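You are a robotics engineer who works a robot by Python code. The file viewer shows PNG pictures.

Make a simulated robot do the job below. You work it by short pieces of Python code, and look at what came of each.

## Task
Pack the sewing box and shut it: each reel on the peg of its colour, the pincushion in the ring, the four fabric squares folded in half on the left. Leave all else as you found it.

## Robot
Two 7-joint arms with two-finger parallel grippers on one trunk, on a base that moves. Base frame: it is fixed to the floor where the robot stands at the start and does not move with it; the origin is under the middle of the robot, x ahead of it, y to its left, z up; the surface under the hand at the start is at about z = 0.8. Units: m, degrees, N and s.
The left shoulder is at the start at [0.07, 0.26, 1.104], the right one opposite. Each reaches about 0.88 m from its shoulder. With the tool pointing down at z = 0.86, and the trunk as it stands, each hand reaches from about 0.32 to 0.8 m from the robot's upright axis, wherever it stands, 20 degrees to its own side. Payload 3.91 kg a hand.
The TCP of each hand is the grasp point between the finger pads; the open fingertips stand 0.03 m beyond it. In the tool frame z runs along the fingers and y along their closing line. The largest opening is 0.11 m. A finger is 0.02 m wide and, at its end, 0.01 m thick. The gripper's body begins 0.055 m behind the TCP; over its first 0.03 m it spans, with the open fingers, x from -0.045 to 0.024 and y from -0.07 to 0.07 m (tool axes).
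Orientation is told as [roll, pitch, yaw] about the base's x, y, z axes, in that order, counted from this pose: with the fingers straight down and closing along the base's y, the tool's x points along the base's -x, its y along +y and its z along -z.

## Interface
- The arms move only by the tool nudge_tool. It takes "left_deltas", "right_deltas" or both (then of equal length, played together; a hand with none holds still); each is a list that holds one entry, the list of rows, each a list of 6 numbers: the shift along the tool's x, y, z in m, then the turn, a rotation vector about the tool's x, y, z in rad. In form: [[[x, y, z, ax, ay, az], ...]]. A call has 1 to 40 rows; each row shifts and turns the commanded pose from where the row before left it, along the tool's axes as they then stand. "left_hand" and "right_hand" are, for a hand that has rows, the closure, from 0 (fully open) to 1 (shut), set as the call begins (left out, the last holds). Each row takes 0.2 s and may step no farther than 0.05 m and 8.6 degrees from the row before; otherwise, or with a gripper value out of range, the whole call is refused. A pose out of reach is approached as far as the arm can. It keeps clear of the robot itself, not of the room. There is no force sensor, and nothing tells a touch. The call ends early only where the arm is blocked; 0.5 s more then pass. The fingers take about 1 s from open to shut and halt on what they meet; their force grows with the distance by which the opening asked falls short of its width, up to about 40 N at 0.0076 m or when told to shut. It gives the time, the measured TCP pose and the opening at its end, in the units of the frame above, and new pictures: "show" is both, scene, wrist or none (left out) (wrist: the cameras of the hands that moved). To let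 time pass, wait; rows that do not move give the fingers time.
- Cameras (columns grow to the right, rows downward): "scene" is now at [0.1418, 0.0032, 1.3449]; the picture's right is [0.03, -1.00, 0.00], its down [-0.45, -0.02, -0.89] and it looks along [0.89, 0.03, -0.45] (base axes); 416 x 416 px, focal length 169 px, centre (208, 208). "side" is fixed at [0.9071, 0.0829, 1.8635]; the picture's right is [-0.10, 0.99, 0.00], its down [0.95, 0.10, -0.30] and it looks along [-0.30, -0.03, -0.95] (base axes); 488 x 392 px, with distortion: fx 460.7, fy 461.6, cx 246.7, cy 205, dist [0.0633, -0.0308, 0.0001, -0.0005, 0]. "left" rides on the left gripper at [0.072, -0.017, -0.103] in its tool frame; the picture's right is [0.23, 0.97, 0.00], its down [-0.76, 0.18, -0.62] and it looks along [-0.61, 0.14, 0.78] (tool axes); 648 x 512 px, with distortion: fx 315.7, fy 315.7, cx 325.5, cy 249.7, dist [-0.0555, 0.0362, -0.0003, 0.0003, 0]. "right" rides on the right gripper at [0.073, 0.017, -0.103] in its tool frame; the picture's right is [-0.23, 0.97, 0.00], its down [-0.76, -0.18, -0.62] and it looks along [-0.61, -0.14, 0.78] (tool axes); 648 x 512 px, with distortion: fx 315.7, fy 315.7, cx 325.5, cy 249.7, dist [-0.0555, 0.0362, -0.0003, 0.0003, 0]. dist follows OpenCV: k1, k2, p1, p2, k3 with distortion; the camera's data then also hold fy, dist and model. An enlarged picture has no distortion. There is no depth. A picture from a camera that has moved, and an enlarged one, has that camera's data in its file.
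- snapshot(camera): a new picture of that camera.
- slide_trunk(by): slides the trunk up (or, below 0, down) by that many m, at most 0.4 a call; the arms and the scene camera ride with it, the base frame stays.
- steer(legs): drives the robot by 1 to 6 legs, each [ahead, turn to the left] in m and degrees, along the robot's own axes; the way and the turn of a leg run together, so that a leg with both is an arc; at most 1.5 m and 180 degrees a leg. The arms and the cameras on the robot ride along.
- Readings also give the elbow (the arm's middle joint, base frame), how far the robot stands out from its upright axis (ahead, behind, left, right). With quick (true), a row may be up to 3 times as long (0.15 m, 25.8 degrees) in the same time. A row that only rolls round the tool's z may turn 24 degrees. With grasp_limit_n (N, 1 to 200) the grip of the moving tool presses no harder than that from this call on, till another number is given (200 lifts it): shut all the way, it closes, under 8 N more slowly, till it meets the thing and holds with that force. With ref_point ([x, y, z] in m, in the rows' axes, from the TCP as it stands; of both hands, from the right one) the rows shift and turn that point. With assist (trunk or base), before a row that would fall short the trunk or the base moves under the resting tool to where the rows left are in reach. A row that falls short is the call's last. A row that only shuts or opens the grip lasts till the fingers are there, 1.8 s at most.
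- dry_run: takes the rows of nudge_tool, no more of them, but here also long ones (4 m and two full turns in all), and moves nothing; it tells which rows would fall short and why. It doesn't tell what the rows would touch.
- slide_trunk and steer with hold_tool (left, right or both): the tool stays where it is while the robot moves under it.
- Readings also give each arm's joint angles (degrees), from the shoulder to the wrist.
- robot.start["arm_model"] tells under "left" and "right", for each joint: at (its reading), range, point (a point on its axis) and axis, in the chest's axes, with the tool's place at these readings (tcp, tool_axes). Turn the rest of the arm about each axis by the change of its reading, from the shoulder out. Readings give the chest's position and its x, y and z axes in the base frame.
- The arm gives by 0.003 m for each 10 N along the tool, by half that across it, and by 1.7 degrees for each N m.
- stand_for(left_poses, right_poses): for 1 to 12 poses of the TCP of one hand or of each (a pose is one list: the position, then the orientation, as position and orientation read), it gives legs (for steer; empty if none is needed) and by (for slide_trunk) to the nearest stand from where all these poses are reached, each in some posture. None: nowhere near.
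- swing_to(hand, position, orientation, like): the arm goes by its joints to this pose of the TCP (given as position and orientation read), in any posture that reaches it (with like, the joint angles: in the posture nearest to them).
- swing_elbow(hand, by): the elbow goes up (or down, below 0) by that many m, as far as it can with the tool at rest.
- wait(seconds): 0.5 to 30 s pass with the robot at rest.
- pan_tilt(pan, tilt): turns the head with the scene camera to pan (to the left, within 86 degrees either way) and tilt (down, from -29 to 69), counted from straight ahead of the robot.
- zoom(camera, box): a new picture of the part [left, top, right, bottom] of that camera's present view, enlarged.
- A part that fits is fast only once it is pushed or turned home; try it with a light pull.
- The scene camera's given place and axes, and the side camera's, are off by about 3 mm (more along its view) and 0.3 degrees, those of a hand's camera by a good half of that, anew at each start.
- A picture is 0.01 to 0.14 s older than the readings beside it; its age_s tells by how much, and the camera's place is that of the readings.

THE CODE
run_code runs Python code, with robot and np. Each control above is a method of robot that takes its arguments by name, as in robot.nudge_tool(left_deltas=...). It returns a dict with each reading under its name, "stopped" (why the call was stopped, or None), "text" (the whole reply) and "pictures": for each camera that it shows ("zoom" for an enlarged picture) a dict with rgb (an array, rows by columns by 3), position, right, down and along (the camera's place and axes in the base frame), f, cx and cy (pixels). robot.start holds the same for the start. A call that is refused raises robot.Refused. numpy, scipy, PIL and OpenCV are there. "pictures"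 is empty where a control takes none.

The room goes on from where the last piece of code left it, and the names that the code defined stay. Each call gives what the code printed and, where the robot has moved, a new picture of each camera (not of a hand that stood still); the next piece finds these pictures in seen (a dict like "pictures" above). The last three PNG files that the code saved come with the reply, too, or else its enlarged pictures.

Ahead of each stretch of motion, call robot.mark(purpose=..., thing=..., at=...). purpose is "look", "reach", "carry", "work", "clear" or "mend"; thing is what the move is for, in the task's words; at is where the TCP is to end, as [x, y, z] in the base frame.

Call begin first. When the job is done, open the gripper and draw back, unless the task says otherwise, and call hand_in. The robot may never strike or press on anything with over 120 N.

Request:
begin()

```text
The code runs in /workdir/runs/start0.
time_s: 0.0
left_position: [0.5525, 0.3086, 1.1517]
left_orientation: [0.0, 0.1, 0.0]
left_gripper_width: 0.1099
left_joint angles: [142.9, 19.5, -137.8, 75.3, -83.7, 52.8, 127.0]
left_elbow: [0.308, 0.367, 1.38]
right_position: [0.4851, -0.1369, 1.254]
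right_orientation: [0.1, 0.0, 0.0]
right_gripper_width: 0.1099
right_joint angles: [155.8, -2.2, -139.3, 71.4, -83.7, 76.0, 135.3]
right_elbow: [0.246, -0.225, 1.439]
trunk travel left (down, up): [-0.614, 0.326]
robot x, y, heading: [-0.0008, 0.001, 0.0]
stands out: [0.61, 0.28, 0.45, 0.33]
chest position: [0.0002, 0.0001, 1.1039]
chest axes: [[1.0, 0.0, -0.0002], [0.0, 1.0, -0.0001], [0.0002, 0.0001, 1.0]]
head pan, tilt: [2.0, 26.9]
at 0 s; pictures: scene, right, left, side
```

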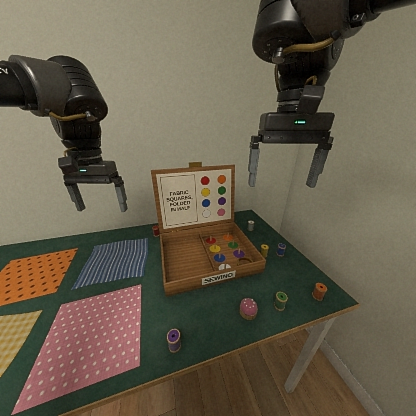

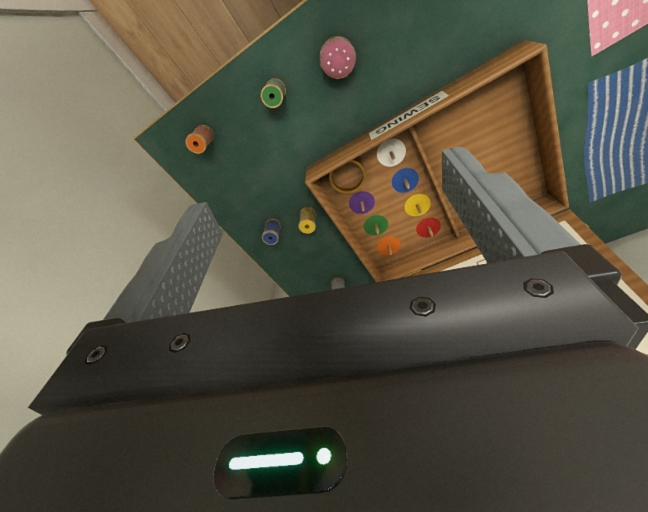

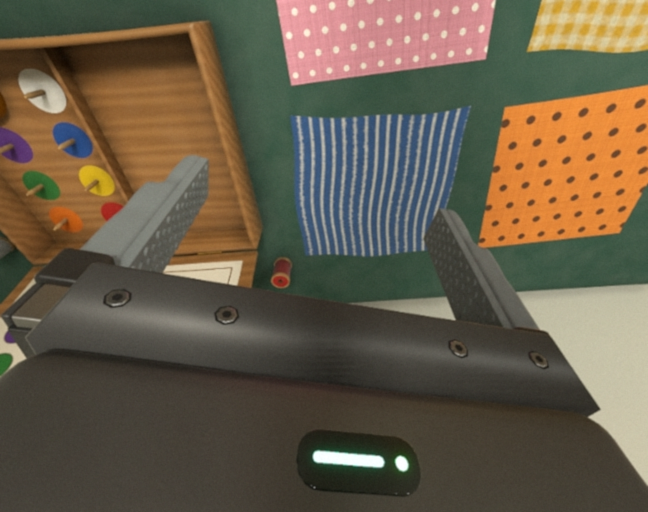

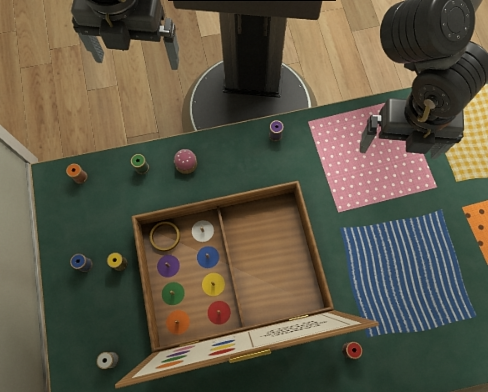

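```python
import pprint
s=robot.start
print(s.keys())
for k,v in s['pictures'].items():
    print(k,{a:(b if a!='rgb' else b.shape) for a,b in v.items()})
pprint.pprint(s['arm_model'])
from PIL import Image
def save(p,name,scale=1):
    im=Image.fromarray(p['rgb'] if isinstance(p,dict) else p)
    if scale!=1: im=im.resize((int(im.width*scale),int(im.height*scale)),Image.LANCZOS)
    im.save(name)
z=robot.zoom(camera='side',box=[110,160,390,392])
print({a:(b if a!='rgb' else b.shape) for a,b in z['pictures']['zoom'].items()})
z2=robot.zoom(camera='scene',box=[140,150,290,300])
z3=robot.zoom(camera='scene',box=[0,200,200,416])
```

```text
dict_keys(['stopped', 'text', 'time_s', 'left_position', 'left_orientation', 'left_gripper_width', 'left_joint angles', 'left_elbow', 'right_position', 'right_orientation', 'right_gripper_width', 'right_joint angles', 'right_elbow', 'trunk travel left (down, up)', 'robot x, y, heading', 'stands out', 'chest position', 'chest axes', 'head pan, tilt', 'pictures', 'arm_model'])
scene {'position': array([0.1418, 0.0032, 1.3449]), 'right': array([ 3.410e-02, -9.994e-01,  1.000e-04]), 'down': array([-0.4529, -0.0155, -0.8914]), 'along': array([ 0.8909,  0.0303, -0.4531]), 'f': 168.8, 'cx': 208.0, 'cy': 208.0, 'age_s': 0.074, 'rgb': (416, 416, 3)}
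right {'position': array([ 0.4115, -0.1201,  1.3566]), 'right': array([0.2271, 0.9739, 0.0022]), 'down': array([ 0.7623, -0.1791,  0.622 ]), 'along': array([ 0.6062, -0.1395, -0.783 ]), 'f': 315.7, 'cx': 325.5, 'cy': 249.7, 'fy': 315.7, 'dist': array([-0.0555,  0.0362, -0.0003,  0.0003,  0.    ]), 'model': 'radial', 'age_s': 0.08, 'rgb': (512, 648, 3)}
left {'position': array([0.4805, 0.2915, 1.2553]), 'right': array([-0.229 ,  0.9735,  0.0019]), 'down': array([0.7636, 0.1784, 0.6206]), 'along': array([ 0.6037,  0.1436, -0.7842]), 'f': 315.7, 'cx': 325.5, 'cy': 249.7, 'fy': 315.7, 'dist': array([-0.0555,  0.0362, -0.0003,  0.0003,  0.    ]), 'model': 'radial', 'age_s': 0.067, 'rgb': (512, 648, 3)}
side {'position': array([0.9071, 0.0829, 1.8635]), 'right': array([-0.1007,  0.9949,  0.    ]), 'down': array([ 0.9499,  0.0961, -0.2974]), 'along': array([-0.2958, -0.0299, -0.9548]), 'f': 460.7, 'cx': 246.7, 'cy': 205.0, 'fy': 461.6, 'dist': array([ 0.0633, -0.0308,  0.0001, -0.0005,  0.    ]), 'model': 'radial', 'age_s': 0.071, 'rgb': (392, 488, 3)}
{'left': {'at': [142.88, 19.46, -137.81, 75.25, -83.67, 52.76, 127.0],
          'axis': [[0.0, -1.0, -0.0001],
                   [-0.7975, -0.0001, 0.6034],
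                   [-0.5689, -0.3331, -0.7519],
                   [0.3866, 0.6987, -0.602],
                   [-0.3653, -0.4834, -0.7955],
                   [-0.799, 0.6013, 0.0016],
                   [0.0018, -0.0002, 1.0]],
          'point': [[0.0698, 0.1877, 0.0001],
                    [0.0698, 0.2601, 0.0001],
                    [0.1344, 0.2979, 0.0855],
                    [0.3076, 0.3665, 0.2763],
                    [0.5154, 0.2591, 0.2851],
                    [0.5525, 0.3084, 0.2381],
                    [0.5524, 0.3084, 0.1831]],
          'range': [[-66.0, 170.0],
                    [-23.0, 147.0],
                    [-147.0, 147.0],
                    [2.0, 144.0],
                    [-84.0, 84.0],
                    [-115.0, 115.0],
                    [-172.0, 172.0]],
          'slides': [False, False, False, False, False, False, False],
          'tcp': [0.5521, 0.3084, 0.0481],
          'tool_axes': [[-1.0, -0.0007, 0.0018],
                        [-0.0007, 1.0, 0.0002],
                        [-0.0018, 0.0002, -1.0]]},
 'right': {'at': [155.83, -2.22, -139.26, 71.4, -83.66, 76.05, 135.29],
           'axis': [[0.0, -1.0, -0.0001],
                    [0.9124, 0.0, -0.4092],
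                    [0.4089, 0.0386, 0.9117],
                    [-0.6074, 0.7571, 0.2404],
                    [0.1703, -0.1714, 0.9704],
                    [0.7041, 0.7101, 0.0018],
                    [0.0009, 0.0017, -1.0]],
           'point': [[0.0698, -0.1879, 0.0001],
                     [0.0698, -0.2602, 0.0001],
                     [0.1162, -0.2559, 0.1036],
                     [0.2457, -0.2254, 0.3347],
                     [0.431, -0.0844, 0.3591],
                     [0.4845, -0.1374, 0.3403],
                     [0.4845, -0.1373, 0.2853]],
           'range': [[-66.0, 170.0],
                     [-23.0, 147.0],
                     [-147.0, 147.0],
                     [2.0, 144.0],
                     [-84.0, 84.0],
                     [-115.0, 115.0],
                     [-172.0, 172.0]],
           'slides': [False, False, False, False, False, False, False],
           'tcp': [0.4846, -0.1371, 0.1503],
           'tool_axes': [[-1.0, 0.0008, -0.0009],
                         [0.0008, 1.0, 0.0017],
                         [0.0009, 0.0017, -1.0]]}}
{'position': array([0.9071, 0.0829, 1.8635]), 'right': array([-0.1007,  0.9949,  0.    ]), 'down': array([ 0.9499,  0.0961, -0.2974]), 'along': array([-0.2958, -0.0299, -0.9548]), 'f': 785.5, 'cx': 238.3, 'cy': 76.4, 'age_s': 0.071, 'rgb': (392, 488, 3)}
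at 0 s; pictures: 002_zoom.png, 003_zoom.png, 004_zoom.png
```

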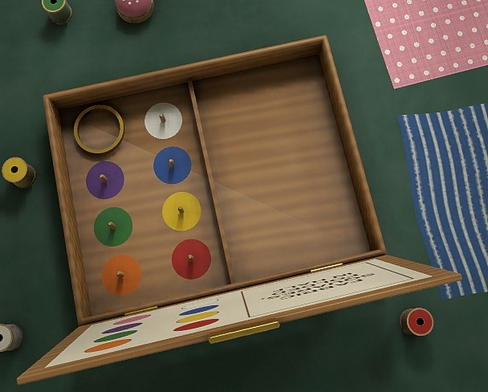

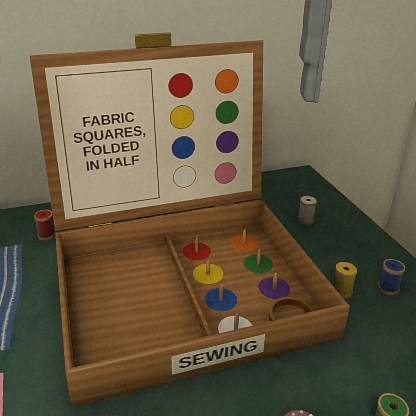

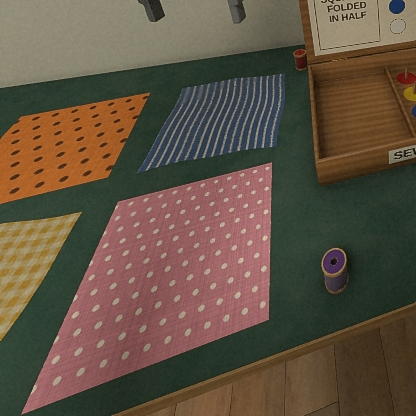

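```python
import cv2, numpy as np
from scipy.spatial.transform import Rotation as Rot
np.set_printoptions(precision=4,suppress=True,linewidth=160)
def K(p): return np.array([[p['f'],0,p['cx']],[0,p.get('fy',p['f']),p['cy']],[0,0,1.]])
def Rm(p): return np.array([p['right'],p['down'],p['along']],float)
def ray(p,u,v):
    d=np.array(p.get('dist',np.zeros(5)),float)
    xy=cv2.undistortPoints(np.array([[[u,v]]],float),K(p),d)[0,0]
    r=Rm(p).T@np.array([xy[0],xy[1],1.]); return r/np.linalg.norm(r)
def bp(p,u,v,z):
    r=ray(p,u,v); o=np.array(p['position']); return o+r*(z-o[2])/r[2]
def proj(p,X):
    X=np.atleast_2d(np.array(X,float)); c=(X-np.array(p['position']))@Rm(p).T
    d=np.array(p.get('dist',np.zeros(5)),float)
    uv,_=cv2.projectPoints(c.reshape(-1,1,3),np.zeros(3),np.zeros(3),K(p),d); return uv.reshape(-1,2)
def tri(obs):
    A=np.zeros((3,3));b=np.zeros(3)
    for p,u,v in obs:
        r=ray(p,u,v);M=np.eye(3)-np.outer(r,r);A+=M;b+=M@np.array(p['position'])
    X=np.linalg.solve(A,b)
    return X,[float(np.linalg.norm(np.cross(ray(p,u,v),X-np.array(p['position'])))) for p,u,v in obs]
P0=dict(robot.start['pictures'])
def zoom(cam,box): return robot.zoom(camera=cam,box=box)['pictures']['zoom']
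def ortho(p,z,x0,x1,y0,y1,res=0.001):
    # top view: picture up = +x, picture left = +y
    xs=np.arange(x1,x0,-res); ys=np.arange(y1,y0,-res)
    X,Y=np.meshgrid(xs,ys,indexing='ij')
    Pt=np.stack([X,Y,np.full_like(X,z)],-1).reshape(-1,3)
    c=(Pt-np.array(p['position']))@Rm(p).T
    x=c[:,0]/c[:,2];y=c[:,1]/c[:,2];d=np.array(p.get('dist',np.zeros(5)),float)
    r2=x*x+y*y;k=1+d[0]*r2+d[1]*r2**2+d[4]*r2**3
    xd=x*k+2*d[2]*x*y+d[3]*(r2+2*x*x);yd=y*k+d[2]*(r2+2*y*y)+2*d[3]*x*y
    u=p['f']*xd+p['cx'];v=p.get('fy',p['f'])*yd+p['cy']
    bad=(c[:,2]<0.01)|(r2>3.5);u[bad]=-10;v[bad]=-10
    return cv2.remap(p['rgb'],u.reshape(X.shape).astype(np.float32),v.reshape(X.shape).astype(np.float32),cv2.INTER_CUBIC)
def grid(im,x0,x1,y0,y1,res=0.001,step=0.05):
    im=im.copy()
    for x in np.arange(np.ceil(x0/step)*step,x1,step):
        r=int(round((x1-x)/res)); im[max(r,0):r+1,::4]=255; cv2.putText(im,'%.2f'%x,(2,r-2),0,0.35,(255,255,255),1)
    for y in np.arange(np.ceil(y0/step)*step,y1,step):
        c=int(round((y1-y)/res)); im[::4,max(c,0):c+1]=255; cv2.putText(im,'%.2f'%y,(c+2,10),0,0.35,(255,255,255),1)
    return im
B=(0.2,1.05,-0.5,0.85)
save(grid(ortho(P0['side'],0.8,*B),*B),'a.png')
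save(grid(ortho(P0['scene'],0.8,*B),*B),'b.png')
save(grid(ortho(P0['left'],0.8,*B),*B),'c.png')
```

```text
at 0 s; pictures: a.png, b.png, c.png
```

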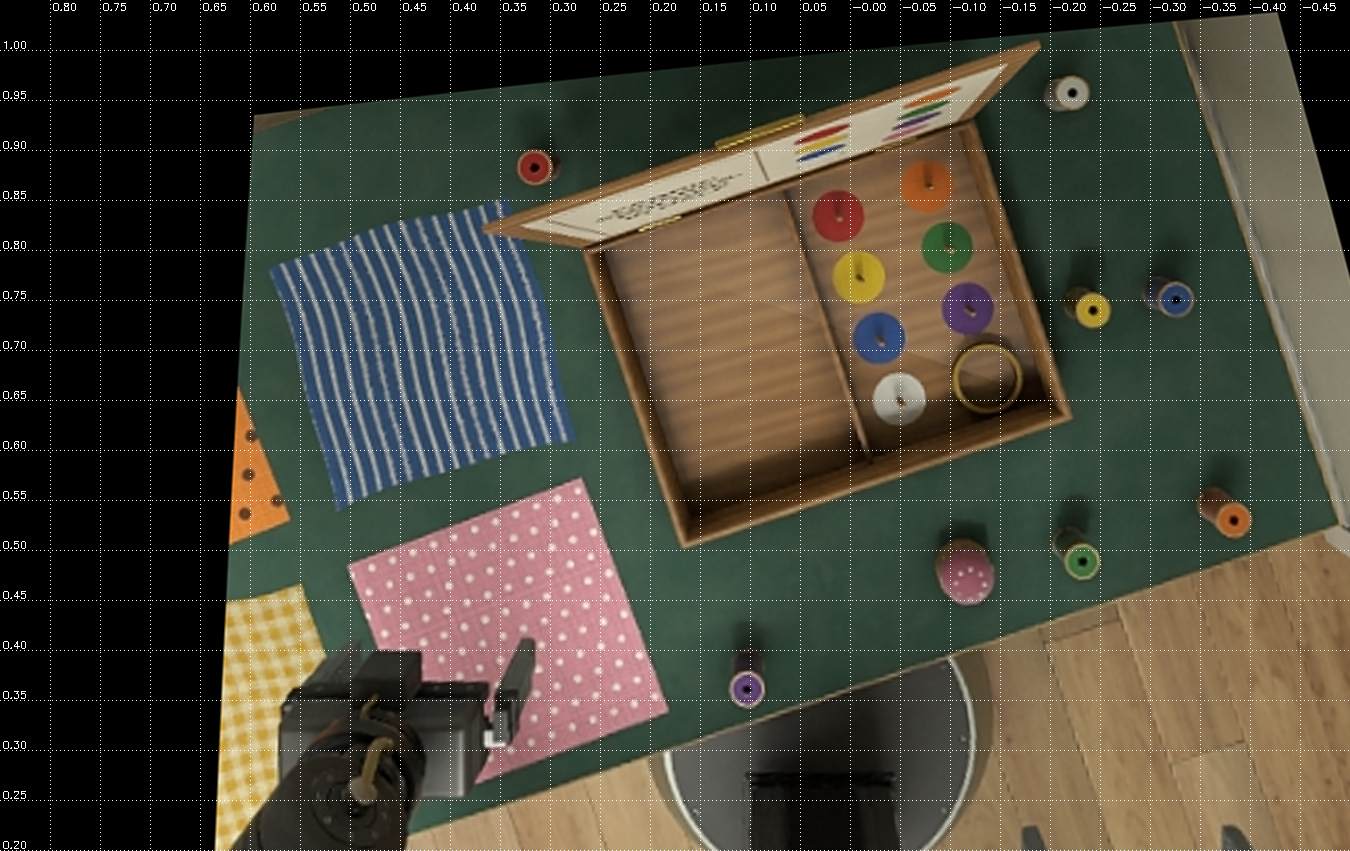

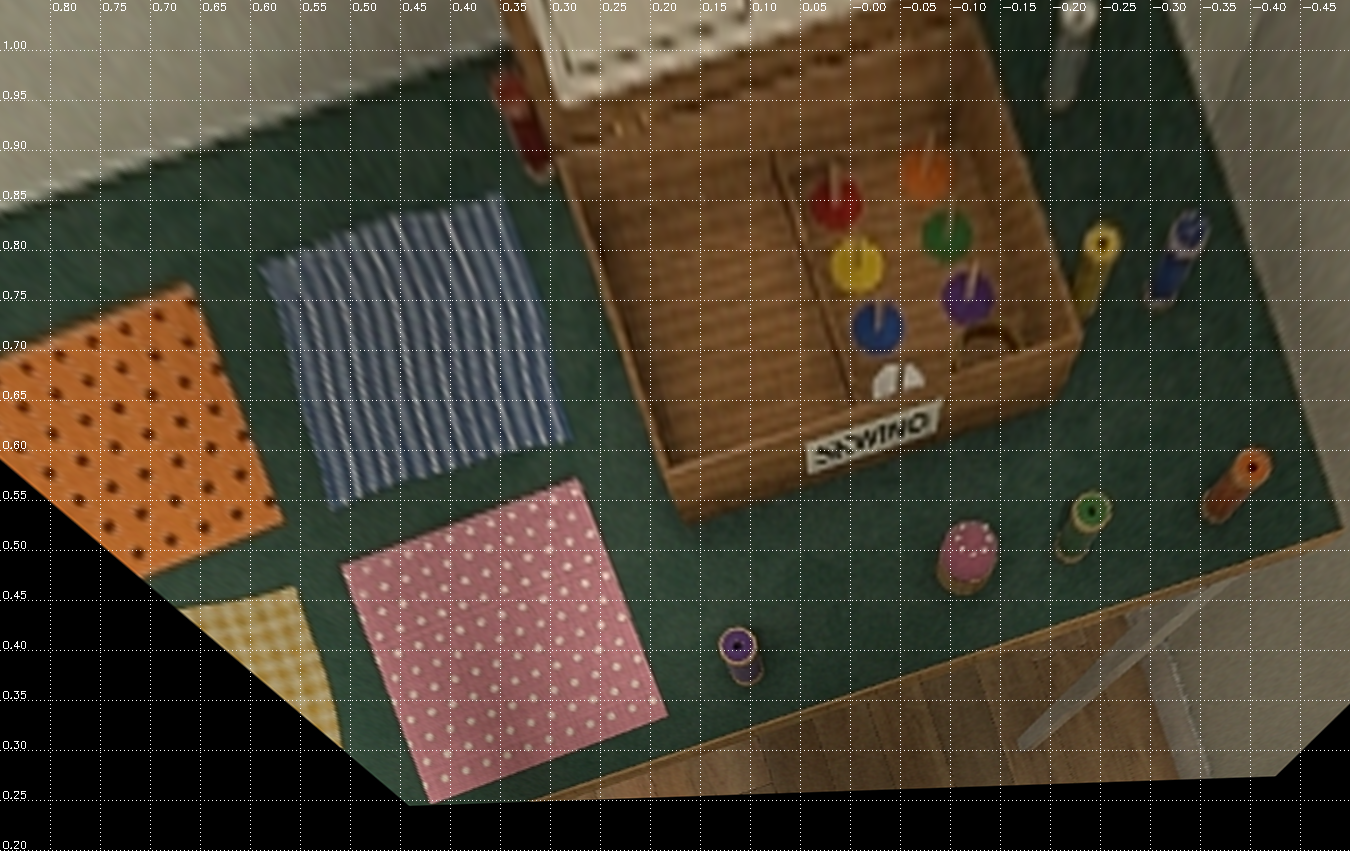

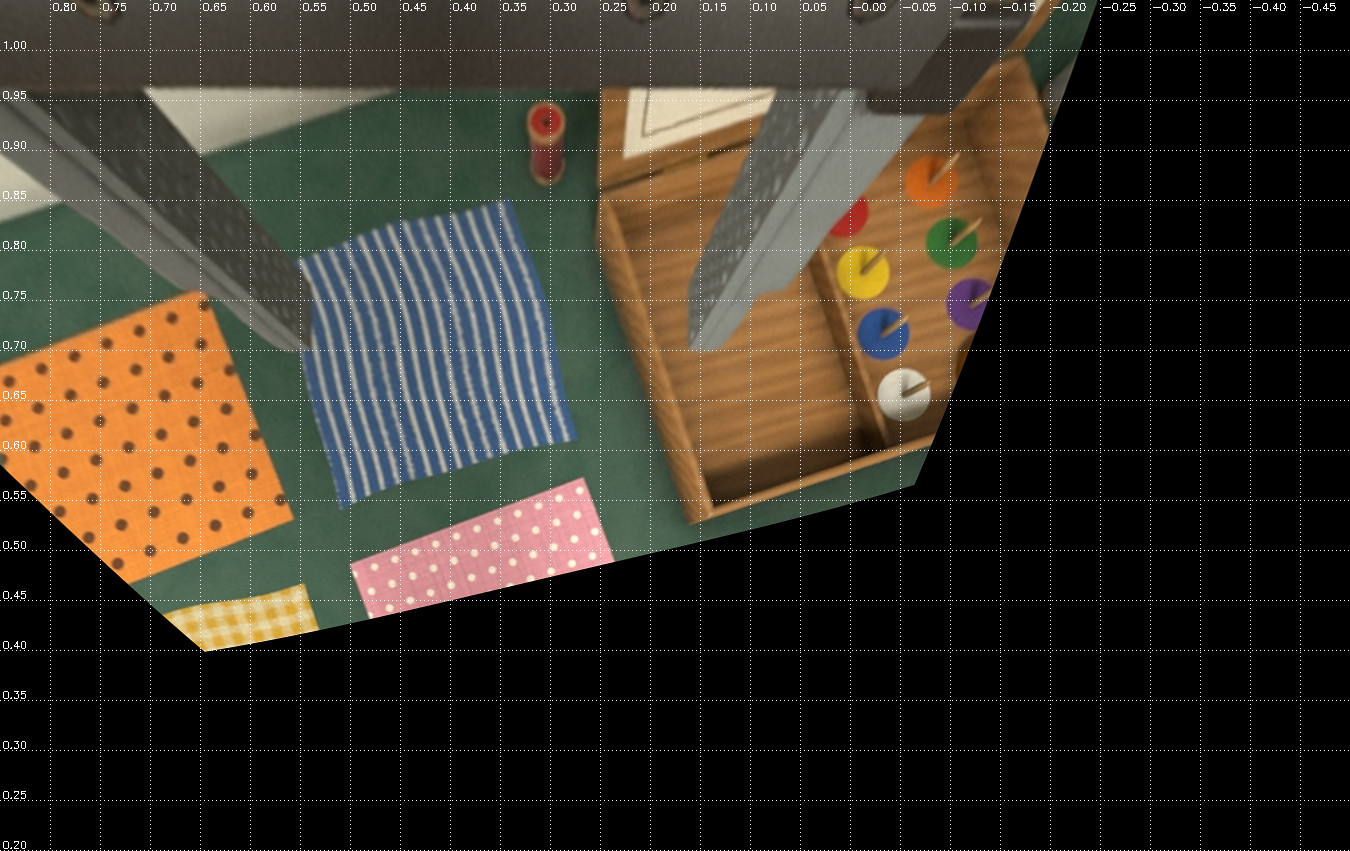

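```python
def mosaic(ps,cols,name):
    ims=[(p['rgb'] if isinstance(p,dict) else p) for p in ps]
    h=max(i.shape[0] for i in ims);w=max(i.shape[1] for i in ims)
    rows=(len(ims)+cols-1)//cols
    M=np.zeros((rows*h,cols*w,3),np.uint8)
    for k,i in enumerate(ims):
        r,c=divmod(k,cols);M[r*h:r*h+i.shape[0],c*w:c*w+i.shape[1]]=i
    save(M,name)
def zat(cam,X,half,p=None):
    p=p or robot.snapshot(camera=cam)['pictures'][cam]
    u,v=proj(p,X)[0];H,W=p['rgb'].shape[:2];hw=half*W/H
    u=min(max(u,hw),W-hw);v=min(max(v,half),H-half)
    return zoom(cam,[int(round(u-hw)),int(round(v-half)),int(round(u+hw)),int(round(v+half))])
Z1=[zoom('scene',[195,222,265,292]),zoom('scene',[230,275,300,345]),zoom('scene',[140,305,210,375]),zoom('scene',[235,205,305,275]),zoom('scene',[135,195,205,265]),zoom('scene',[165,145,235,215])]
mosaic(Z1,3,'a.png')
Z2=[zoom('right',[310,125,470,251]),zoom('right',[240,20,380,130]),zoom('left',[0,60,160,186]),zoom('right',[230,180,370,290])]
mosaic(Z2,2,'b.png')
Z3=[zoom('side',[140,0,360,177]),zoom('side',[140,210,240,290]),zoom('side',[150,275,250,355]),zoom('side',[50,130,210,258])]
mosaic(Z3,2,'c.png')
```

```text
at 0 s; pictures: a.png, b.png, c.png
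```

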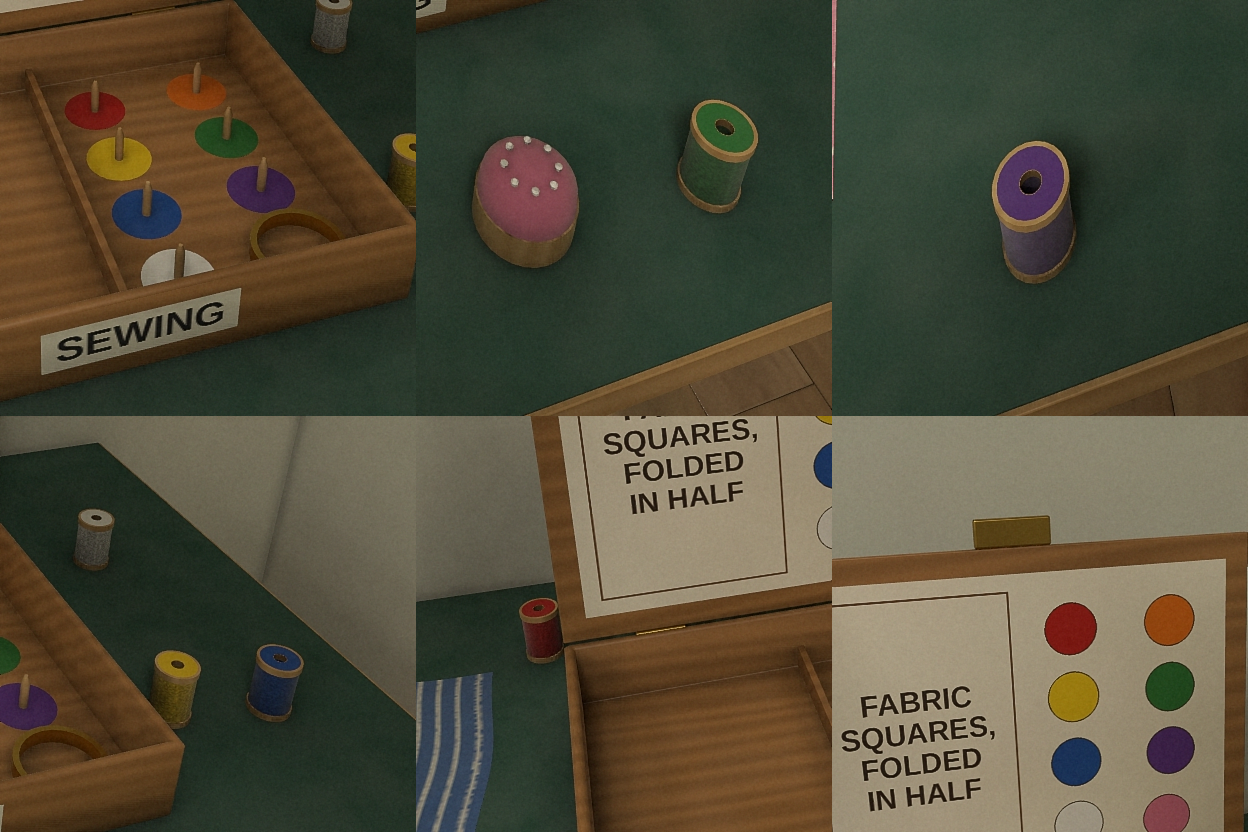

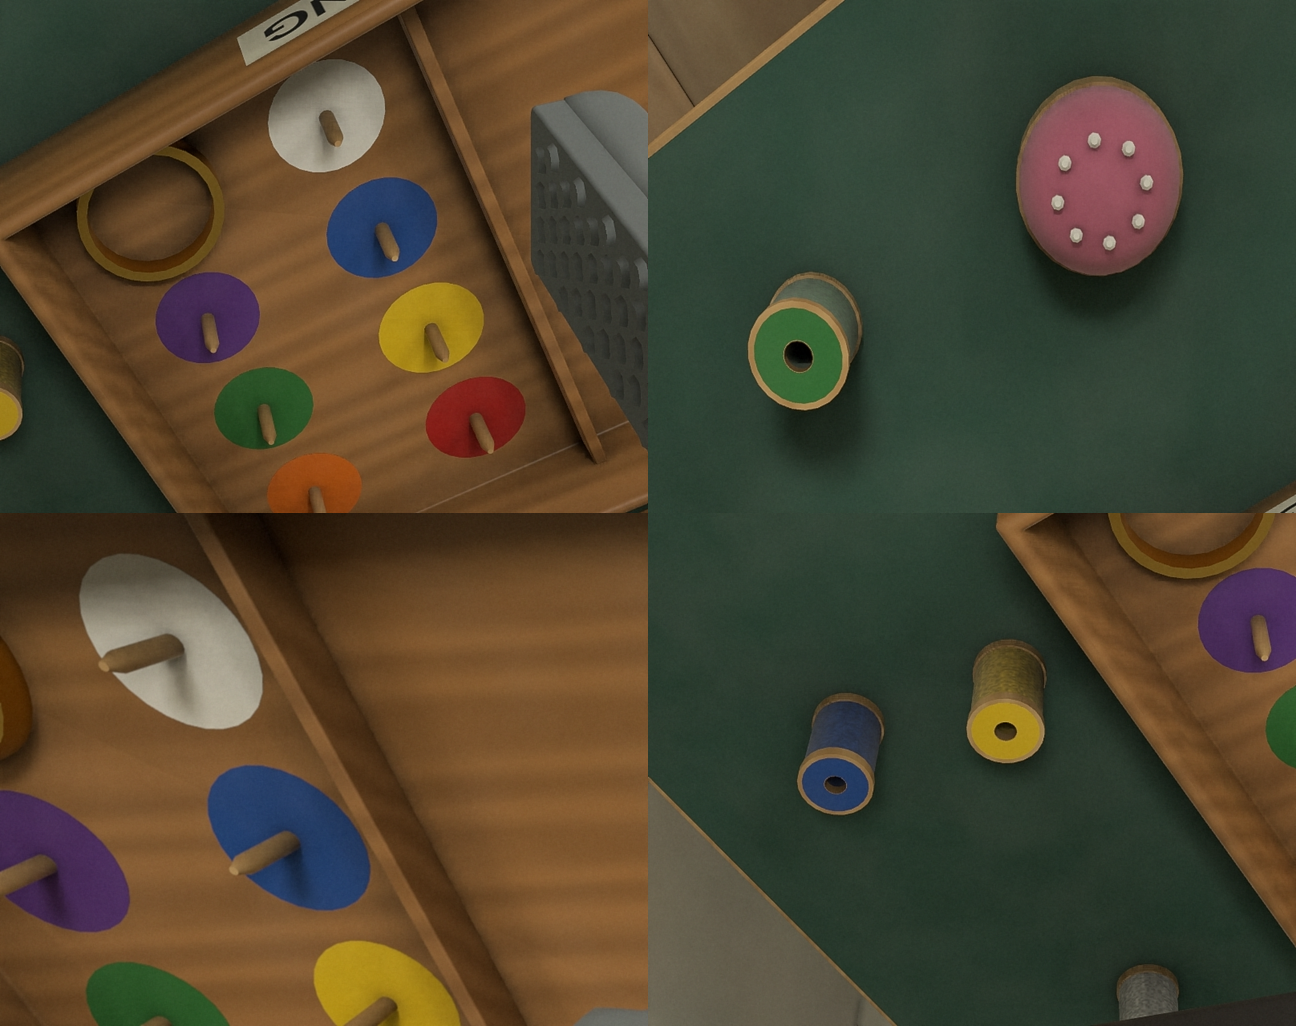

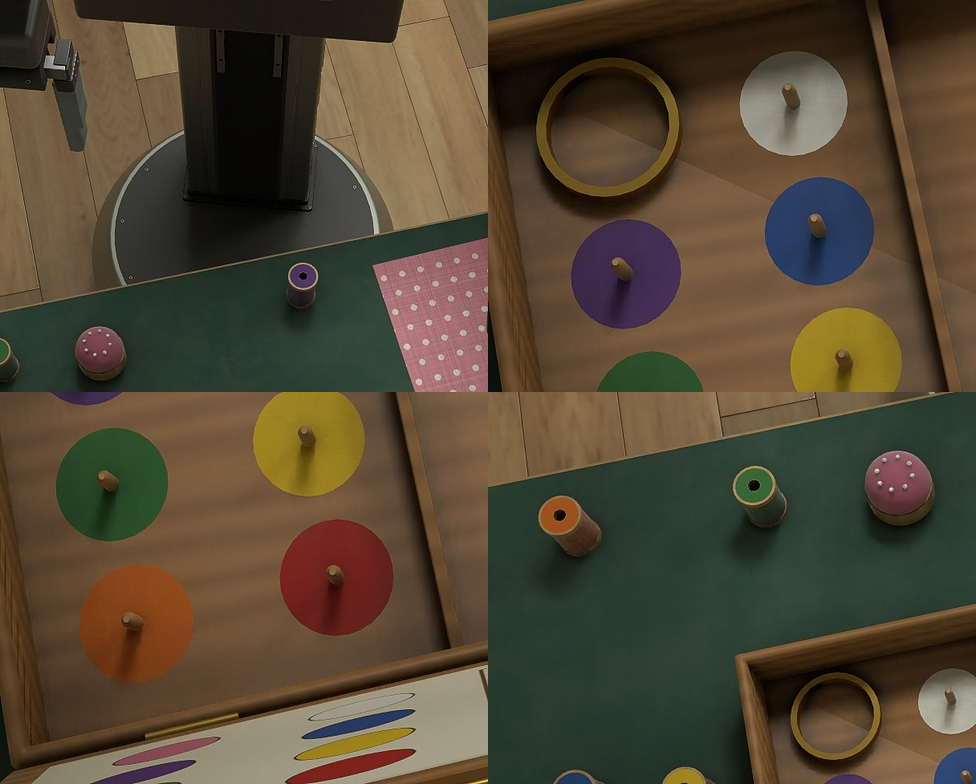

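```python
from scipy.optimize import least_squares
def bpn(p,uv,z):
    uv=np.array(uv,float).reshape(-1,1,2)
    d=np.array(p.get('dist',np.zeros(5)),float)
    xy=cv2.undistortPoints(uv,K(p),d).reshape(-1,2)
    r=np.c_[xy,np.ones(len(xy))]@Rm(p);o=np.array(p['position'])
    return o+r*((z-o[2])/r[:,2])[:,None]
def fitcirc(xy,fs=0.0003):
    c0=xy.mean(0);r0=np.linalg.norm(xy-c0,axis=1).mean()
    s=least_squares(lambda q:np.linalg.norm(xy-q[:2],axis=1)-q[2],np.r_[c0,r0],loss='cauchy',f_scale=fs)
    return s.x[:2],s.x[2],float(np.median(np.abs(s.fun)))
def zoomX(cam,X,size,p):
    # zoom on point X with about `size` m field
    d=np.dot(np.array(X)-p['position'],p['along']);H,W=p['rgb'].shape[:2]
    half=max(size/2*p['f']/d,H/12.)
    return zat(cam,X,half,p)
def edgecirc(p,c,z,r,dr=0.004,n=90,sign=None):
    # radial edge search round a level circle
    im=cv2.GaussianBlur(p['rgb'].astype(np.float32),(0,0),1.0)
    c=np.array(c[:2],float)
    for it,w in enumerate([dr,dr/2,dr/3]):
        a=np.linspace(0,2*np.pi,n,endpoint=False);rs=np.linspace(r-w,r+w,61)
        X=np.stack([c[0]+np.outer(np.cos(a),rs),c[1]+np.outer(np.sin(a),rs),np.full((n,61),z)],-1)
        uv=proj(p,X.reshape(-1,3)).reshape(n,61,2).astype(np.float32)
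        v=cv2.remap(im,uv[...,0],uv[...,1],cv2.INTER_LINEAR,borderMode=cv2.BORDER_REPLICATE)
        g=np.linalg.norm(v[:,2:]-v[:,:-2],axis=2)
        k=g.argmax(1)+1
        pts=X[np.arange(n),k,:2]
        c,r,e=fitcirc(pts)
    return c,r,e,pts
PEG={'white':(0.653,-0.049),'blue':(0.714,-0.029),'yellow':(0.775,-0.009),'red':(0.836,0.011),'purple':(0.743,-0.117),'green':(0.804,-0.097),'orange':(0.865,-0.077)}
obs={}
ims=[]
for k,c in PEG.items():
    for cam in P0:
        if cam=='left' and k in('red','purple'): continue
        if cam=='scene' and k=='white': continue
        z=zoomX(cam,[*c,0.808],0.08,P0[cam])
        cc,r,e,pts=edgecirc(z,c,0.808,0.0255,dr=0.006)
        obs[(k,cam)]=(z,*proj(z,[*cc,0.808])[0])
        print(k,cam,cc,round(r,4),round(e,5))
    print('  tri',tri([o for kk,o in obs.items() if kk[0]==k]))
```

```text
white right [ 0.6468 -0.0527] 0.0259 7e-05
white left [ 0.6527 -0.0472] 0.0257 6e-05
white side [ 0.6539 -0.047 ] 0.0259 6e-05
  tri (array([ 0.6523, -0.0502,  0.8016]), [0.003017945930803776, 0.002804803808184458, 0.0024273459492554824])
blue scene [ 0.7111 -0.0289] 0.0261 0.00016
blue right [ 0.7071 -0.0327] 0.0258 6e-05
blue left [ 0.7128 -0.0269] 0.0257 7e-05
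blue side [ 0.7144 -0.0269] 0.0258 6e-05
  tri (array([ 0.7134, -0.0294,  0.8034]), [0.0018029546762969337, 0.004018592819630827, 0.001601603784821109, 0.002109162449357356])
yellow scene [ 0.7721 -0.0085] 0.0261 0.00019
yellow right [ 0.7675 -0.0126] 0.0258 8e-05
yellow left [ 0.773  -0.0069] 0.0257 7e-05
yellow side [ 0.7749 -0.0067] 0.0259 6e-05
  tri (array([ 0.7743, -0.009 ,  0.8037]), [0.0019896413031357287, 0.003970564905001926, 0.001323106888278543, 0.0020126542352118656])
red scene [0.833 0.012] 0.026 0.00022
red right [0.8342 0.0097] 0.0255 0.00105
red side [0.8355 0.0135] 0.0259 6e-05
  tri (array([0.8359, 0.0119, 0.8056]), [0.00023526277015924245, 0.0016180264405402341, 0.0015727992603357533])
purple scene [ 0.7405 -0.1175] 0.0261 0.00017
purple right [ 0.7364 -0.1207] 0.0258 7e-05
purple side [ 0.7437 -0.1149] 0.0258 9e-05
  tri (array([ 0.7424, -0.1183,  0.803 ]), [0.002465946048649468, 0.0034868555413249693, 0.002504835889725237])
green scene [ 0.8016 -0.0971] 0.026 0.00019
green right [ 0.7967 -0.1005] 0.0258 8e-05
green left [ 0.8019 -0.094 ] 0.0257 7e-05
green side [ 0.8044 -0.0947] 0.0259 7e-05
  tri (array([ 0.8038, -0.0977,  0.8034]), [0.0022128278930225046, 0.003998550682893018, 0.0011617312247878913, 0.002269948473733585])
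orange scene [ 0.8628 -0.0767] 0.0262 0.00028
orange right [ 0.8571 -0.0805] 0.0258 8e-05
orange left [ 0.8621 -0.074 ] 0.0256 7e-05
orange side [ 0.865  -0.0746] 0.0259 7e-05
  tri (array([ 0.8647, -0.0774,  0.8036]), [0.002416761693302515, 0.004022906101108526, 0.0008727597244970184, 0.002184816355338224])
at 0 s; pictures: 041_zoom.png, 042_zoom.png, 043_zoom.png
```

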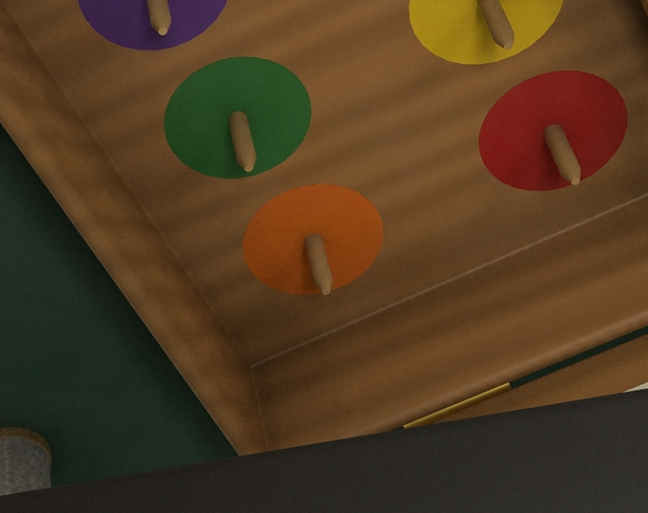

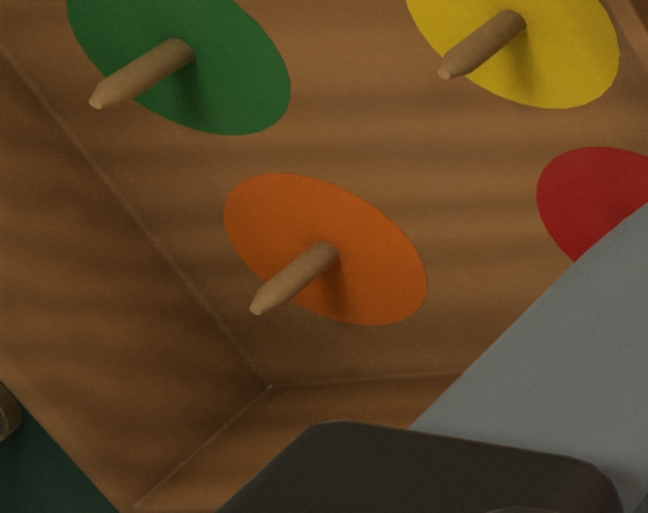

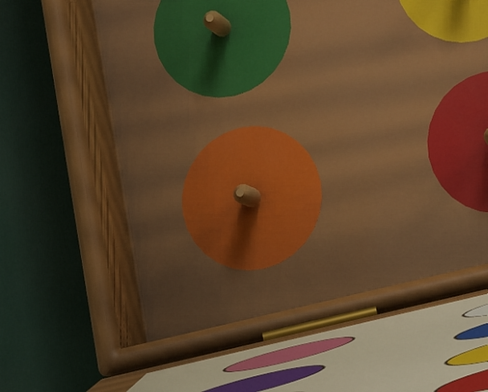

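```python
REEL={'purple':(0.385,0.103),'green':(0.507,-0.219),'orange':(0.546,-0.365),'yellow':(0.747,-0.229),'blue':(0.757,-0.309),'white':(0.955,-0.209),'red':(0.884,0.306)}
ims=[];RZ={}
for k,c in REEL.items():
    for cam in ['side','scene']:
        z=zoomX(cam,[*c,0.83],0.09,P0[cam]);RZ[k,cam]=z
        cc,r,e,pts=edgecirc(z,c,0.845,0.0165,dr=0.006)
        im=z['rgb'].copy()
        for u,v in proj(z,np.c_[pts,np.full(len(pts),0.845)]): cv2.circle(im,(int(round(u)),int(round(v))),1,(255,0,255),-1)
        u,v=proj(z,[*cc,0.845])[0]
        ims.append(im[max(0,int(v)-100):int(v)+140,max(0,int(u)-110):int(u)+110])
        obs['R'+k,cam]=(z,u,v)
        print(k,cam,cc,round(r,4),round(e,5))
    print('  ',tri([obs['R'+k,'side'],obs['R'+k,'scene']]))
mosaic(ims,6,'a.png')
ZS=zoom('side',[100,170,400,392]);ZC=zoom('scene',[140,155,280,295])
save(ZS,'b.png',2.5);save(ZC,'c.png',2.5)
```

```text
purple side [0.3848 0.1032] 0.0165 7e-05
purple scene [0.3832 0.1027] 0.0158 0.00029
   (array([0.384 , 0.1032, 0.8433]), [0.00012219791029799746, 0.00012219791029804226])
green side [ 0.5072 -0.2178] 0.0164 8e-05
green scene [ 0.5064 -0.2231] 0.0157 0.00027
   (array([ 0.5065, -0.2205,  0.8446]), [0.0025895249371401335, 0.0025895249371401655])
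orange side [ 0.5469 -0.3629] 0.0164 8e-05
orange scene [ 0.5451 -0.3692] 0.0166 0.00026
   (array([ 0.5455, -0.3664,  0.844 ]), [0.002991561219288931, 0.002991561219288889])
yellow side [ 0.7476 -0.2281] 0.0165 6e-05
yellow scene [ 0.7485 -0.2321] 0.0167 0.00026
   (array([ 0.7474, -0.2299,  0.8455]), [0.0019143392326335664, 0.0019143392326336451])
blue side [ 0.7576 -0.3086] 0.0155 0.00021
blue scene [ 0.7602 -0.3131] 0.0158 0.00039
   (array([ 0.7575, -0.3098,  0.8468]), [0.001909109911830589, 0.001909109911830533])
white side [ 0.9563 -0.2093] 0.0155 0.00026
white scene [ 0.9593 -0.2114] 0.0153 0.00041
   (array([ 0.9563, -0.2097,  0.8467]), [0.0009382378801880751, 0.000938237880188087])
red side [0.8847 0.3069] 0.0165 7e-05
red scene [0.8849 0.3079] 0.02 0.00062
   (array([0.8847, 0.3073, 0.8452]), [0.0004609471584073943, 0.00046094715840741573])
at 0 s; pictures: a.png, b.png, c.png
```

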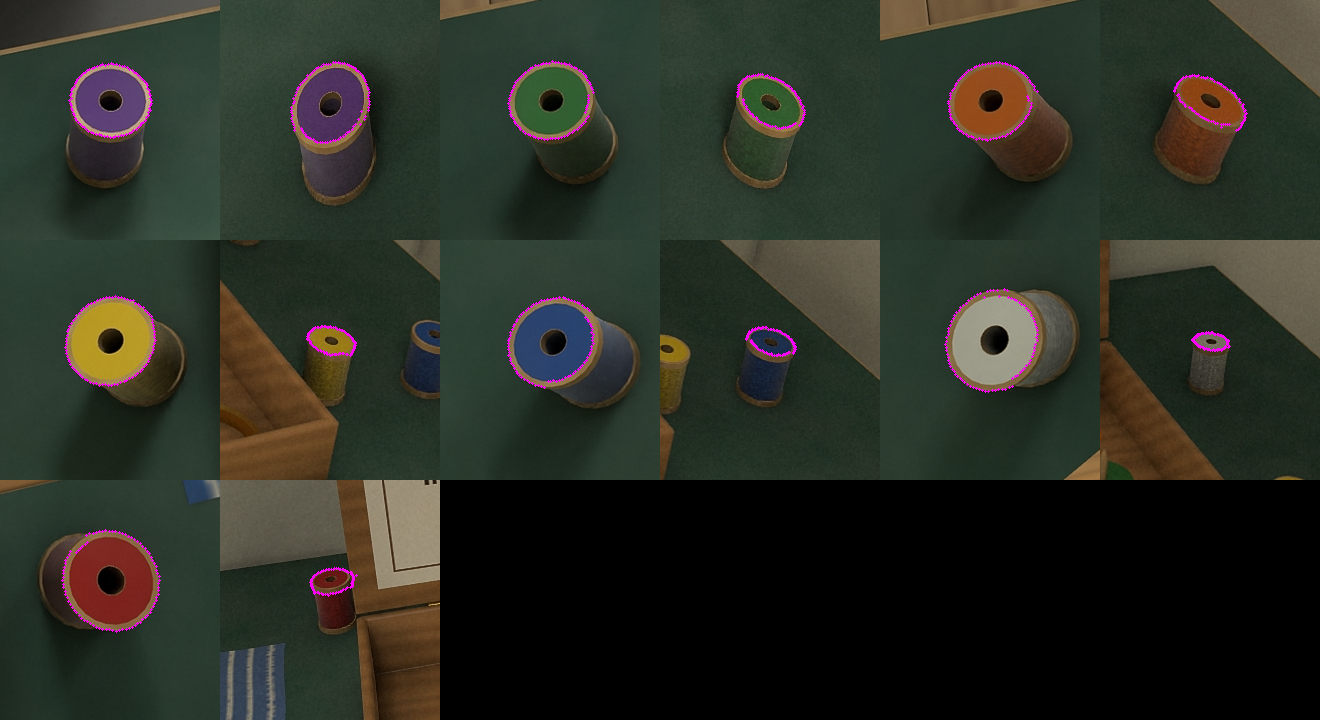

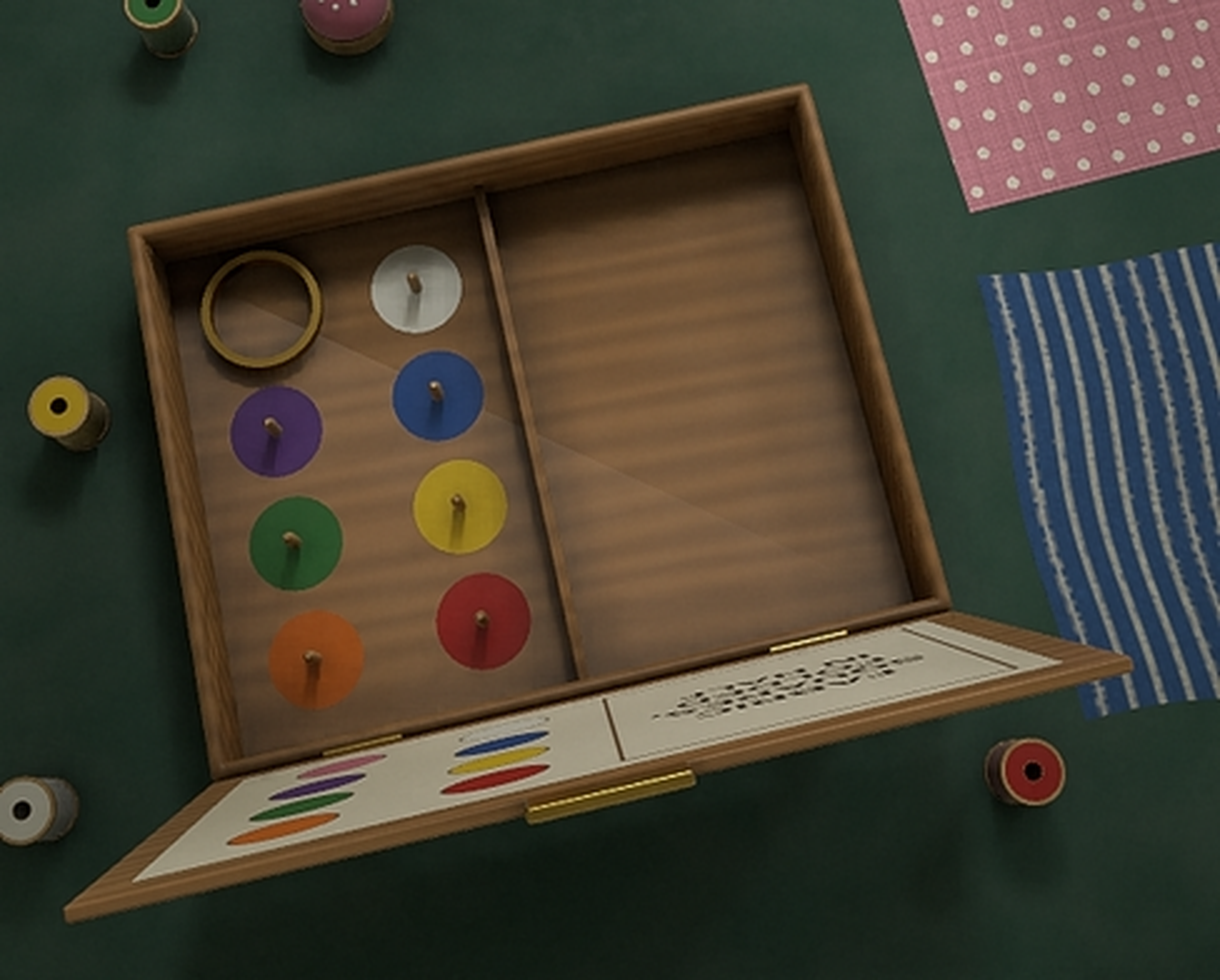

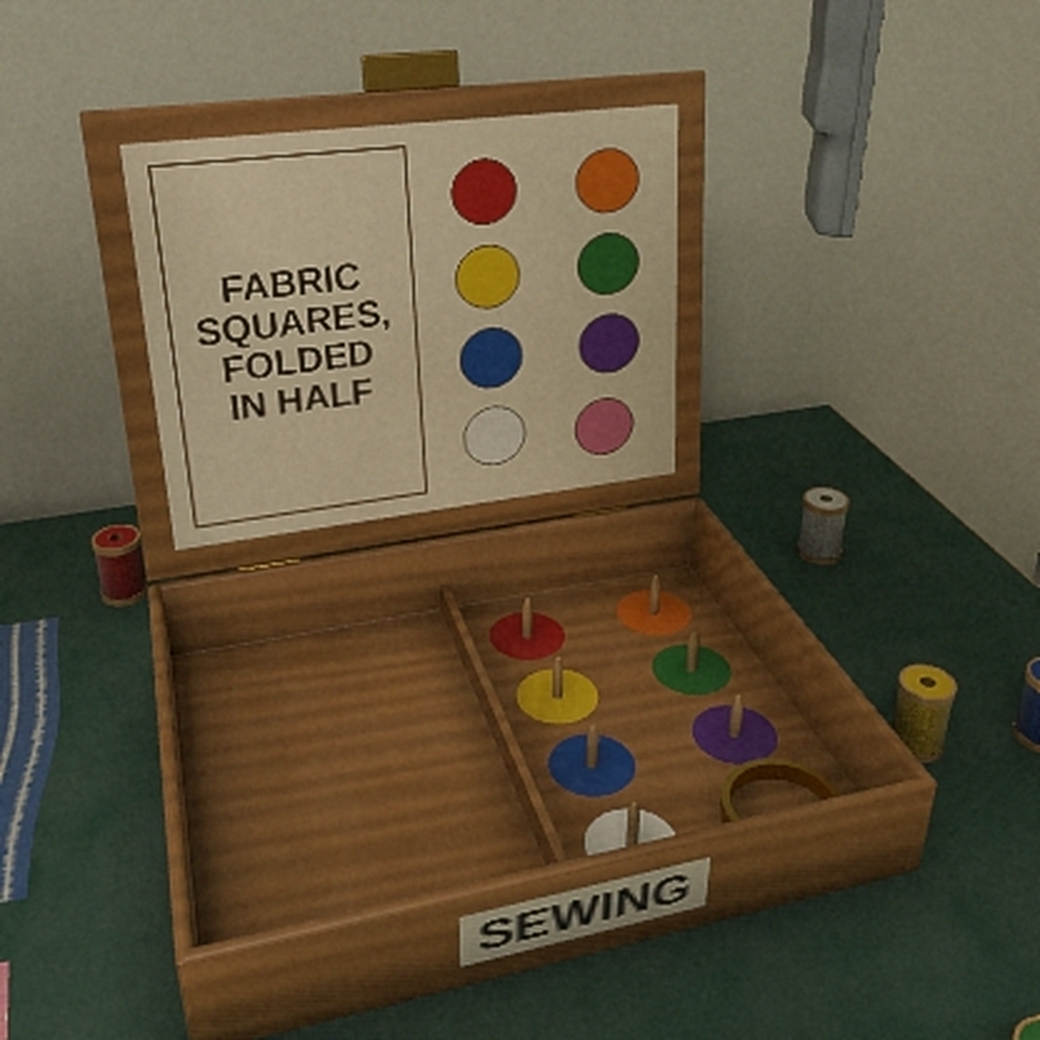

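```python
TH=np.radians(18.5)
def t2(a,b): 
    X,e=tri([(ZS,a[0]/2.5,a[1]/2.5),(ZC,b[0]/2.5,b[1]/2.5)]);return X,e[0]
W0=np.array([0.6535,-0.0485,0])
def Rz(a): c,s=np.cos(a),np.sin(a);return np.array([[c,-s,0],[s,c,0],[0,0,1]])
def tob(X): return Rz(-TH)@(np.array(X)-W0)
for n,a,b in [('front left',(806,84),(179,962)),('front right',(128,229),(936,781)),('back left',(950,607),(148,586)),('back right',(214,778),(701,499)),
  ('lid TL',(1128,657),(81,113)),('lid TR',(66,909),(705,72)),('tabL',(694,773),(362,57)),('tabR',(526,811),(458,52)),('div back',(577,678),(445,589)),('pegred',(481,619),(527,598)),('pegblue',(434,386),(592,724)),('pegor',(311,657),(655,574)),
  ('paperTL',(1062,662),(121,145)),('paperTR',(133,881),(679,104))]:
    X,e=t2(a,b);print(n,X,round(e,4),tob(X))
print('ring')
z=zoomX('side',[0.677,-0.135,0.82],0.1,P0['side']);
for r in (0.029,0.034):
    print(edgecirc(z,(0.677,-0.135),0.82,r,dr=0.003)[:3])
z2=zoomX('right',[0.672,-0.14,0.82],0.1,P0['right'])
z3=zoomX('scene',[0.677,-0.135,0.82],0.1,P0['scene'])
z4=zoomX('side',[0.485,-0.11,0.82],0.1,P0['side'])
z5=zoomX('scene',[0.485,-0.11,0.82],0.1,P0['scene'])
z6=zoomX('right',[0.485,-0.11,0.82],0.1,P0['right'])
mosaic([z,z2,z3,z4,z5,z6],3,'a.png')
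for k in REEL: print(k,tob([*REEL[k],0]))
```

```text
front left [0.5256 0.164  0.8587] 0.0001 [-0.0538  0.2421  0.8587]
front right [ 0.6487 -0.2057  0.8603] 0.0024 [-0.0544 -0.1475  0.8603]
back left [0.8078 0.2589 0.8609] 0.0009 [0.2439 0.2425 0.8609]
back right [ 0.9305 -0.1116  0.8594] 0.002 [ 0.2427 -0.1477  0.8594]
lid TL [0.8488 0.2707 1.162 ] 0.0006 [0.2866 0.2408 1.162 ]
lid TR [ 0.9717 -0.0977  1.1607] 0.0015 [ 0.2861 -0.1476  1.1607]
tabL [0.9048 0.1161 1.1833] 0.0005 [0.2905 0.0764 1.1833]
tabR [0.9229 0.0596 1.1828] 0.0008 [0.2898 0.0171 1.1828]
div back [0.8615 0.069  0.8246] 0.0009 [0.2345 0.0455 0.8246]
pegred [0.8371 0.0132 0.8361] 0.0011 [0.1936 0.0003 0.8361]
pegblue [ 0.7148 -0.0275  0.8355] 0.0011 [0.0647 0.0005 0.8355]
pegor [ 0.8656 -0.0745  0.8377] 0.0019 [ 0.1929 -0.092   0.8377]
paperTL [0.8516 0.2513 1.1427] 0.0003 [0.283  0.2215 1.1427]
paperTR [ 0.9617 -0.0807  1.142 ] 0.0019 [ 0.2821 -0.1283  1.142 ]
ring
(array([ 0.6769, -0.1346]), np.float64(0.031494920593853365), 0.0003245669375910136)
(array([ 0.677 , -0.1319]), np.float64(0.03384441230885984), 8.647103993040389e-05)
purple [-0.2066  0.2289  0.    ]
green [-0.193  -0.1152  0.    ]
orange [-0.2024 -0.266   0.    ]
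yellow [ 0.0314 -0.2008  0.    ]
blue [ 0.0155 -0.2799  0.    ]
white [ 0.235  -0.2479  0.    ]
red [0.3311 0.263  0.    ]
at 0 s; pictures: a.png
```

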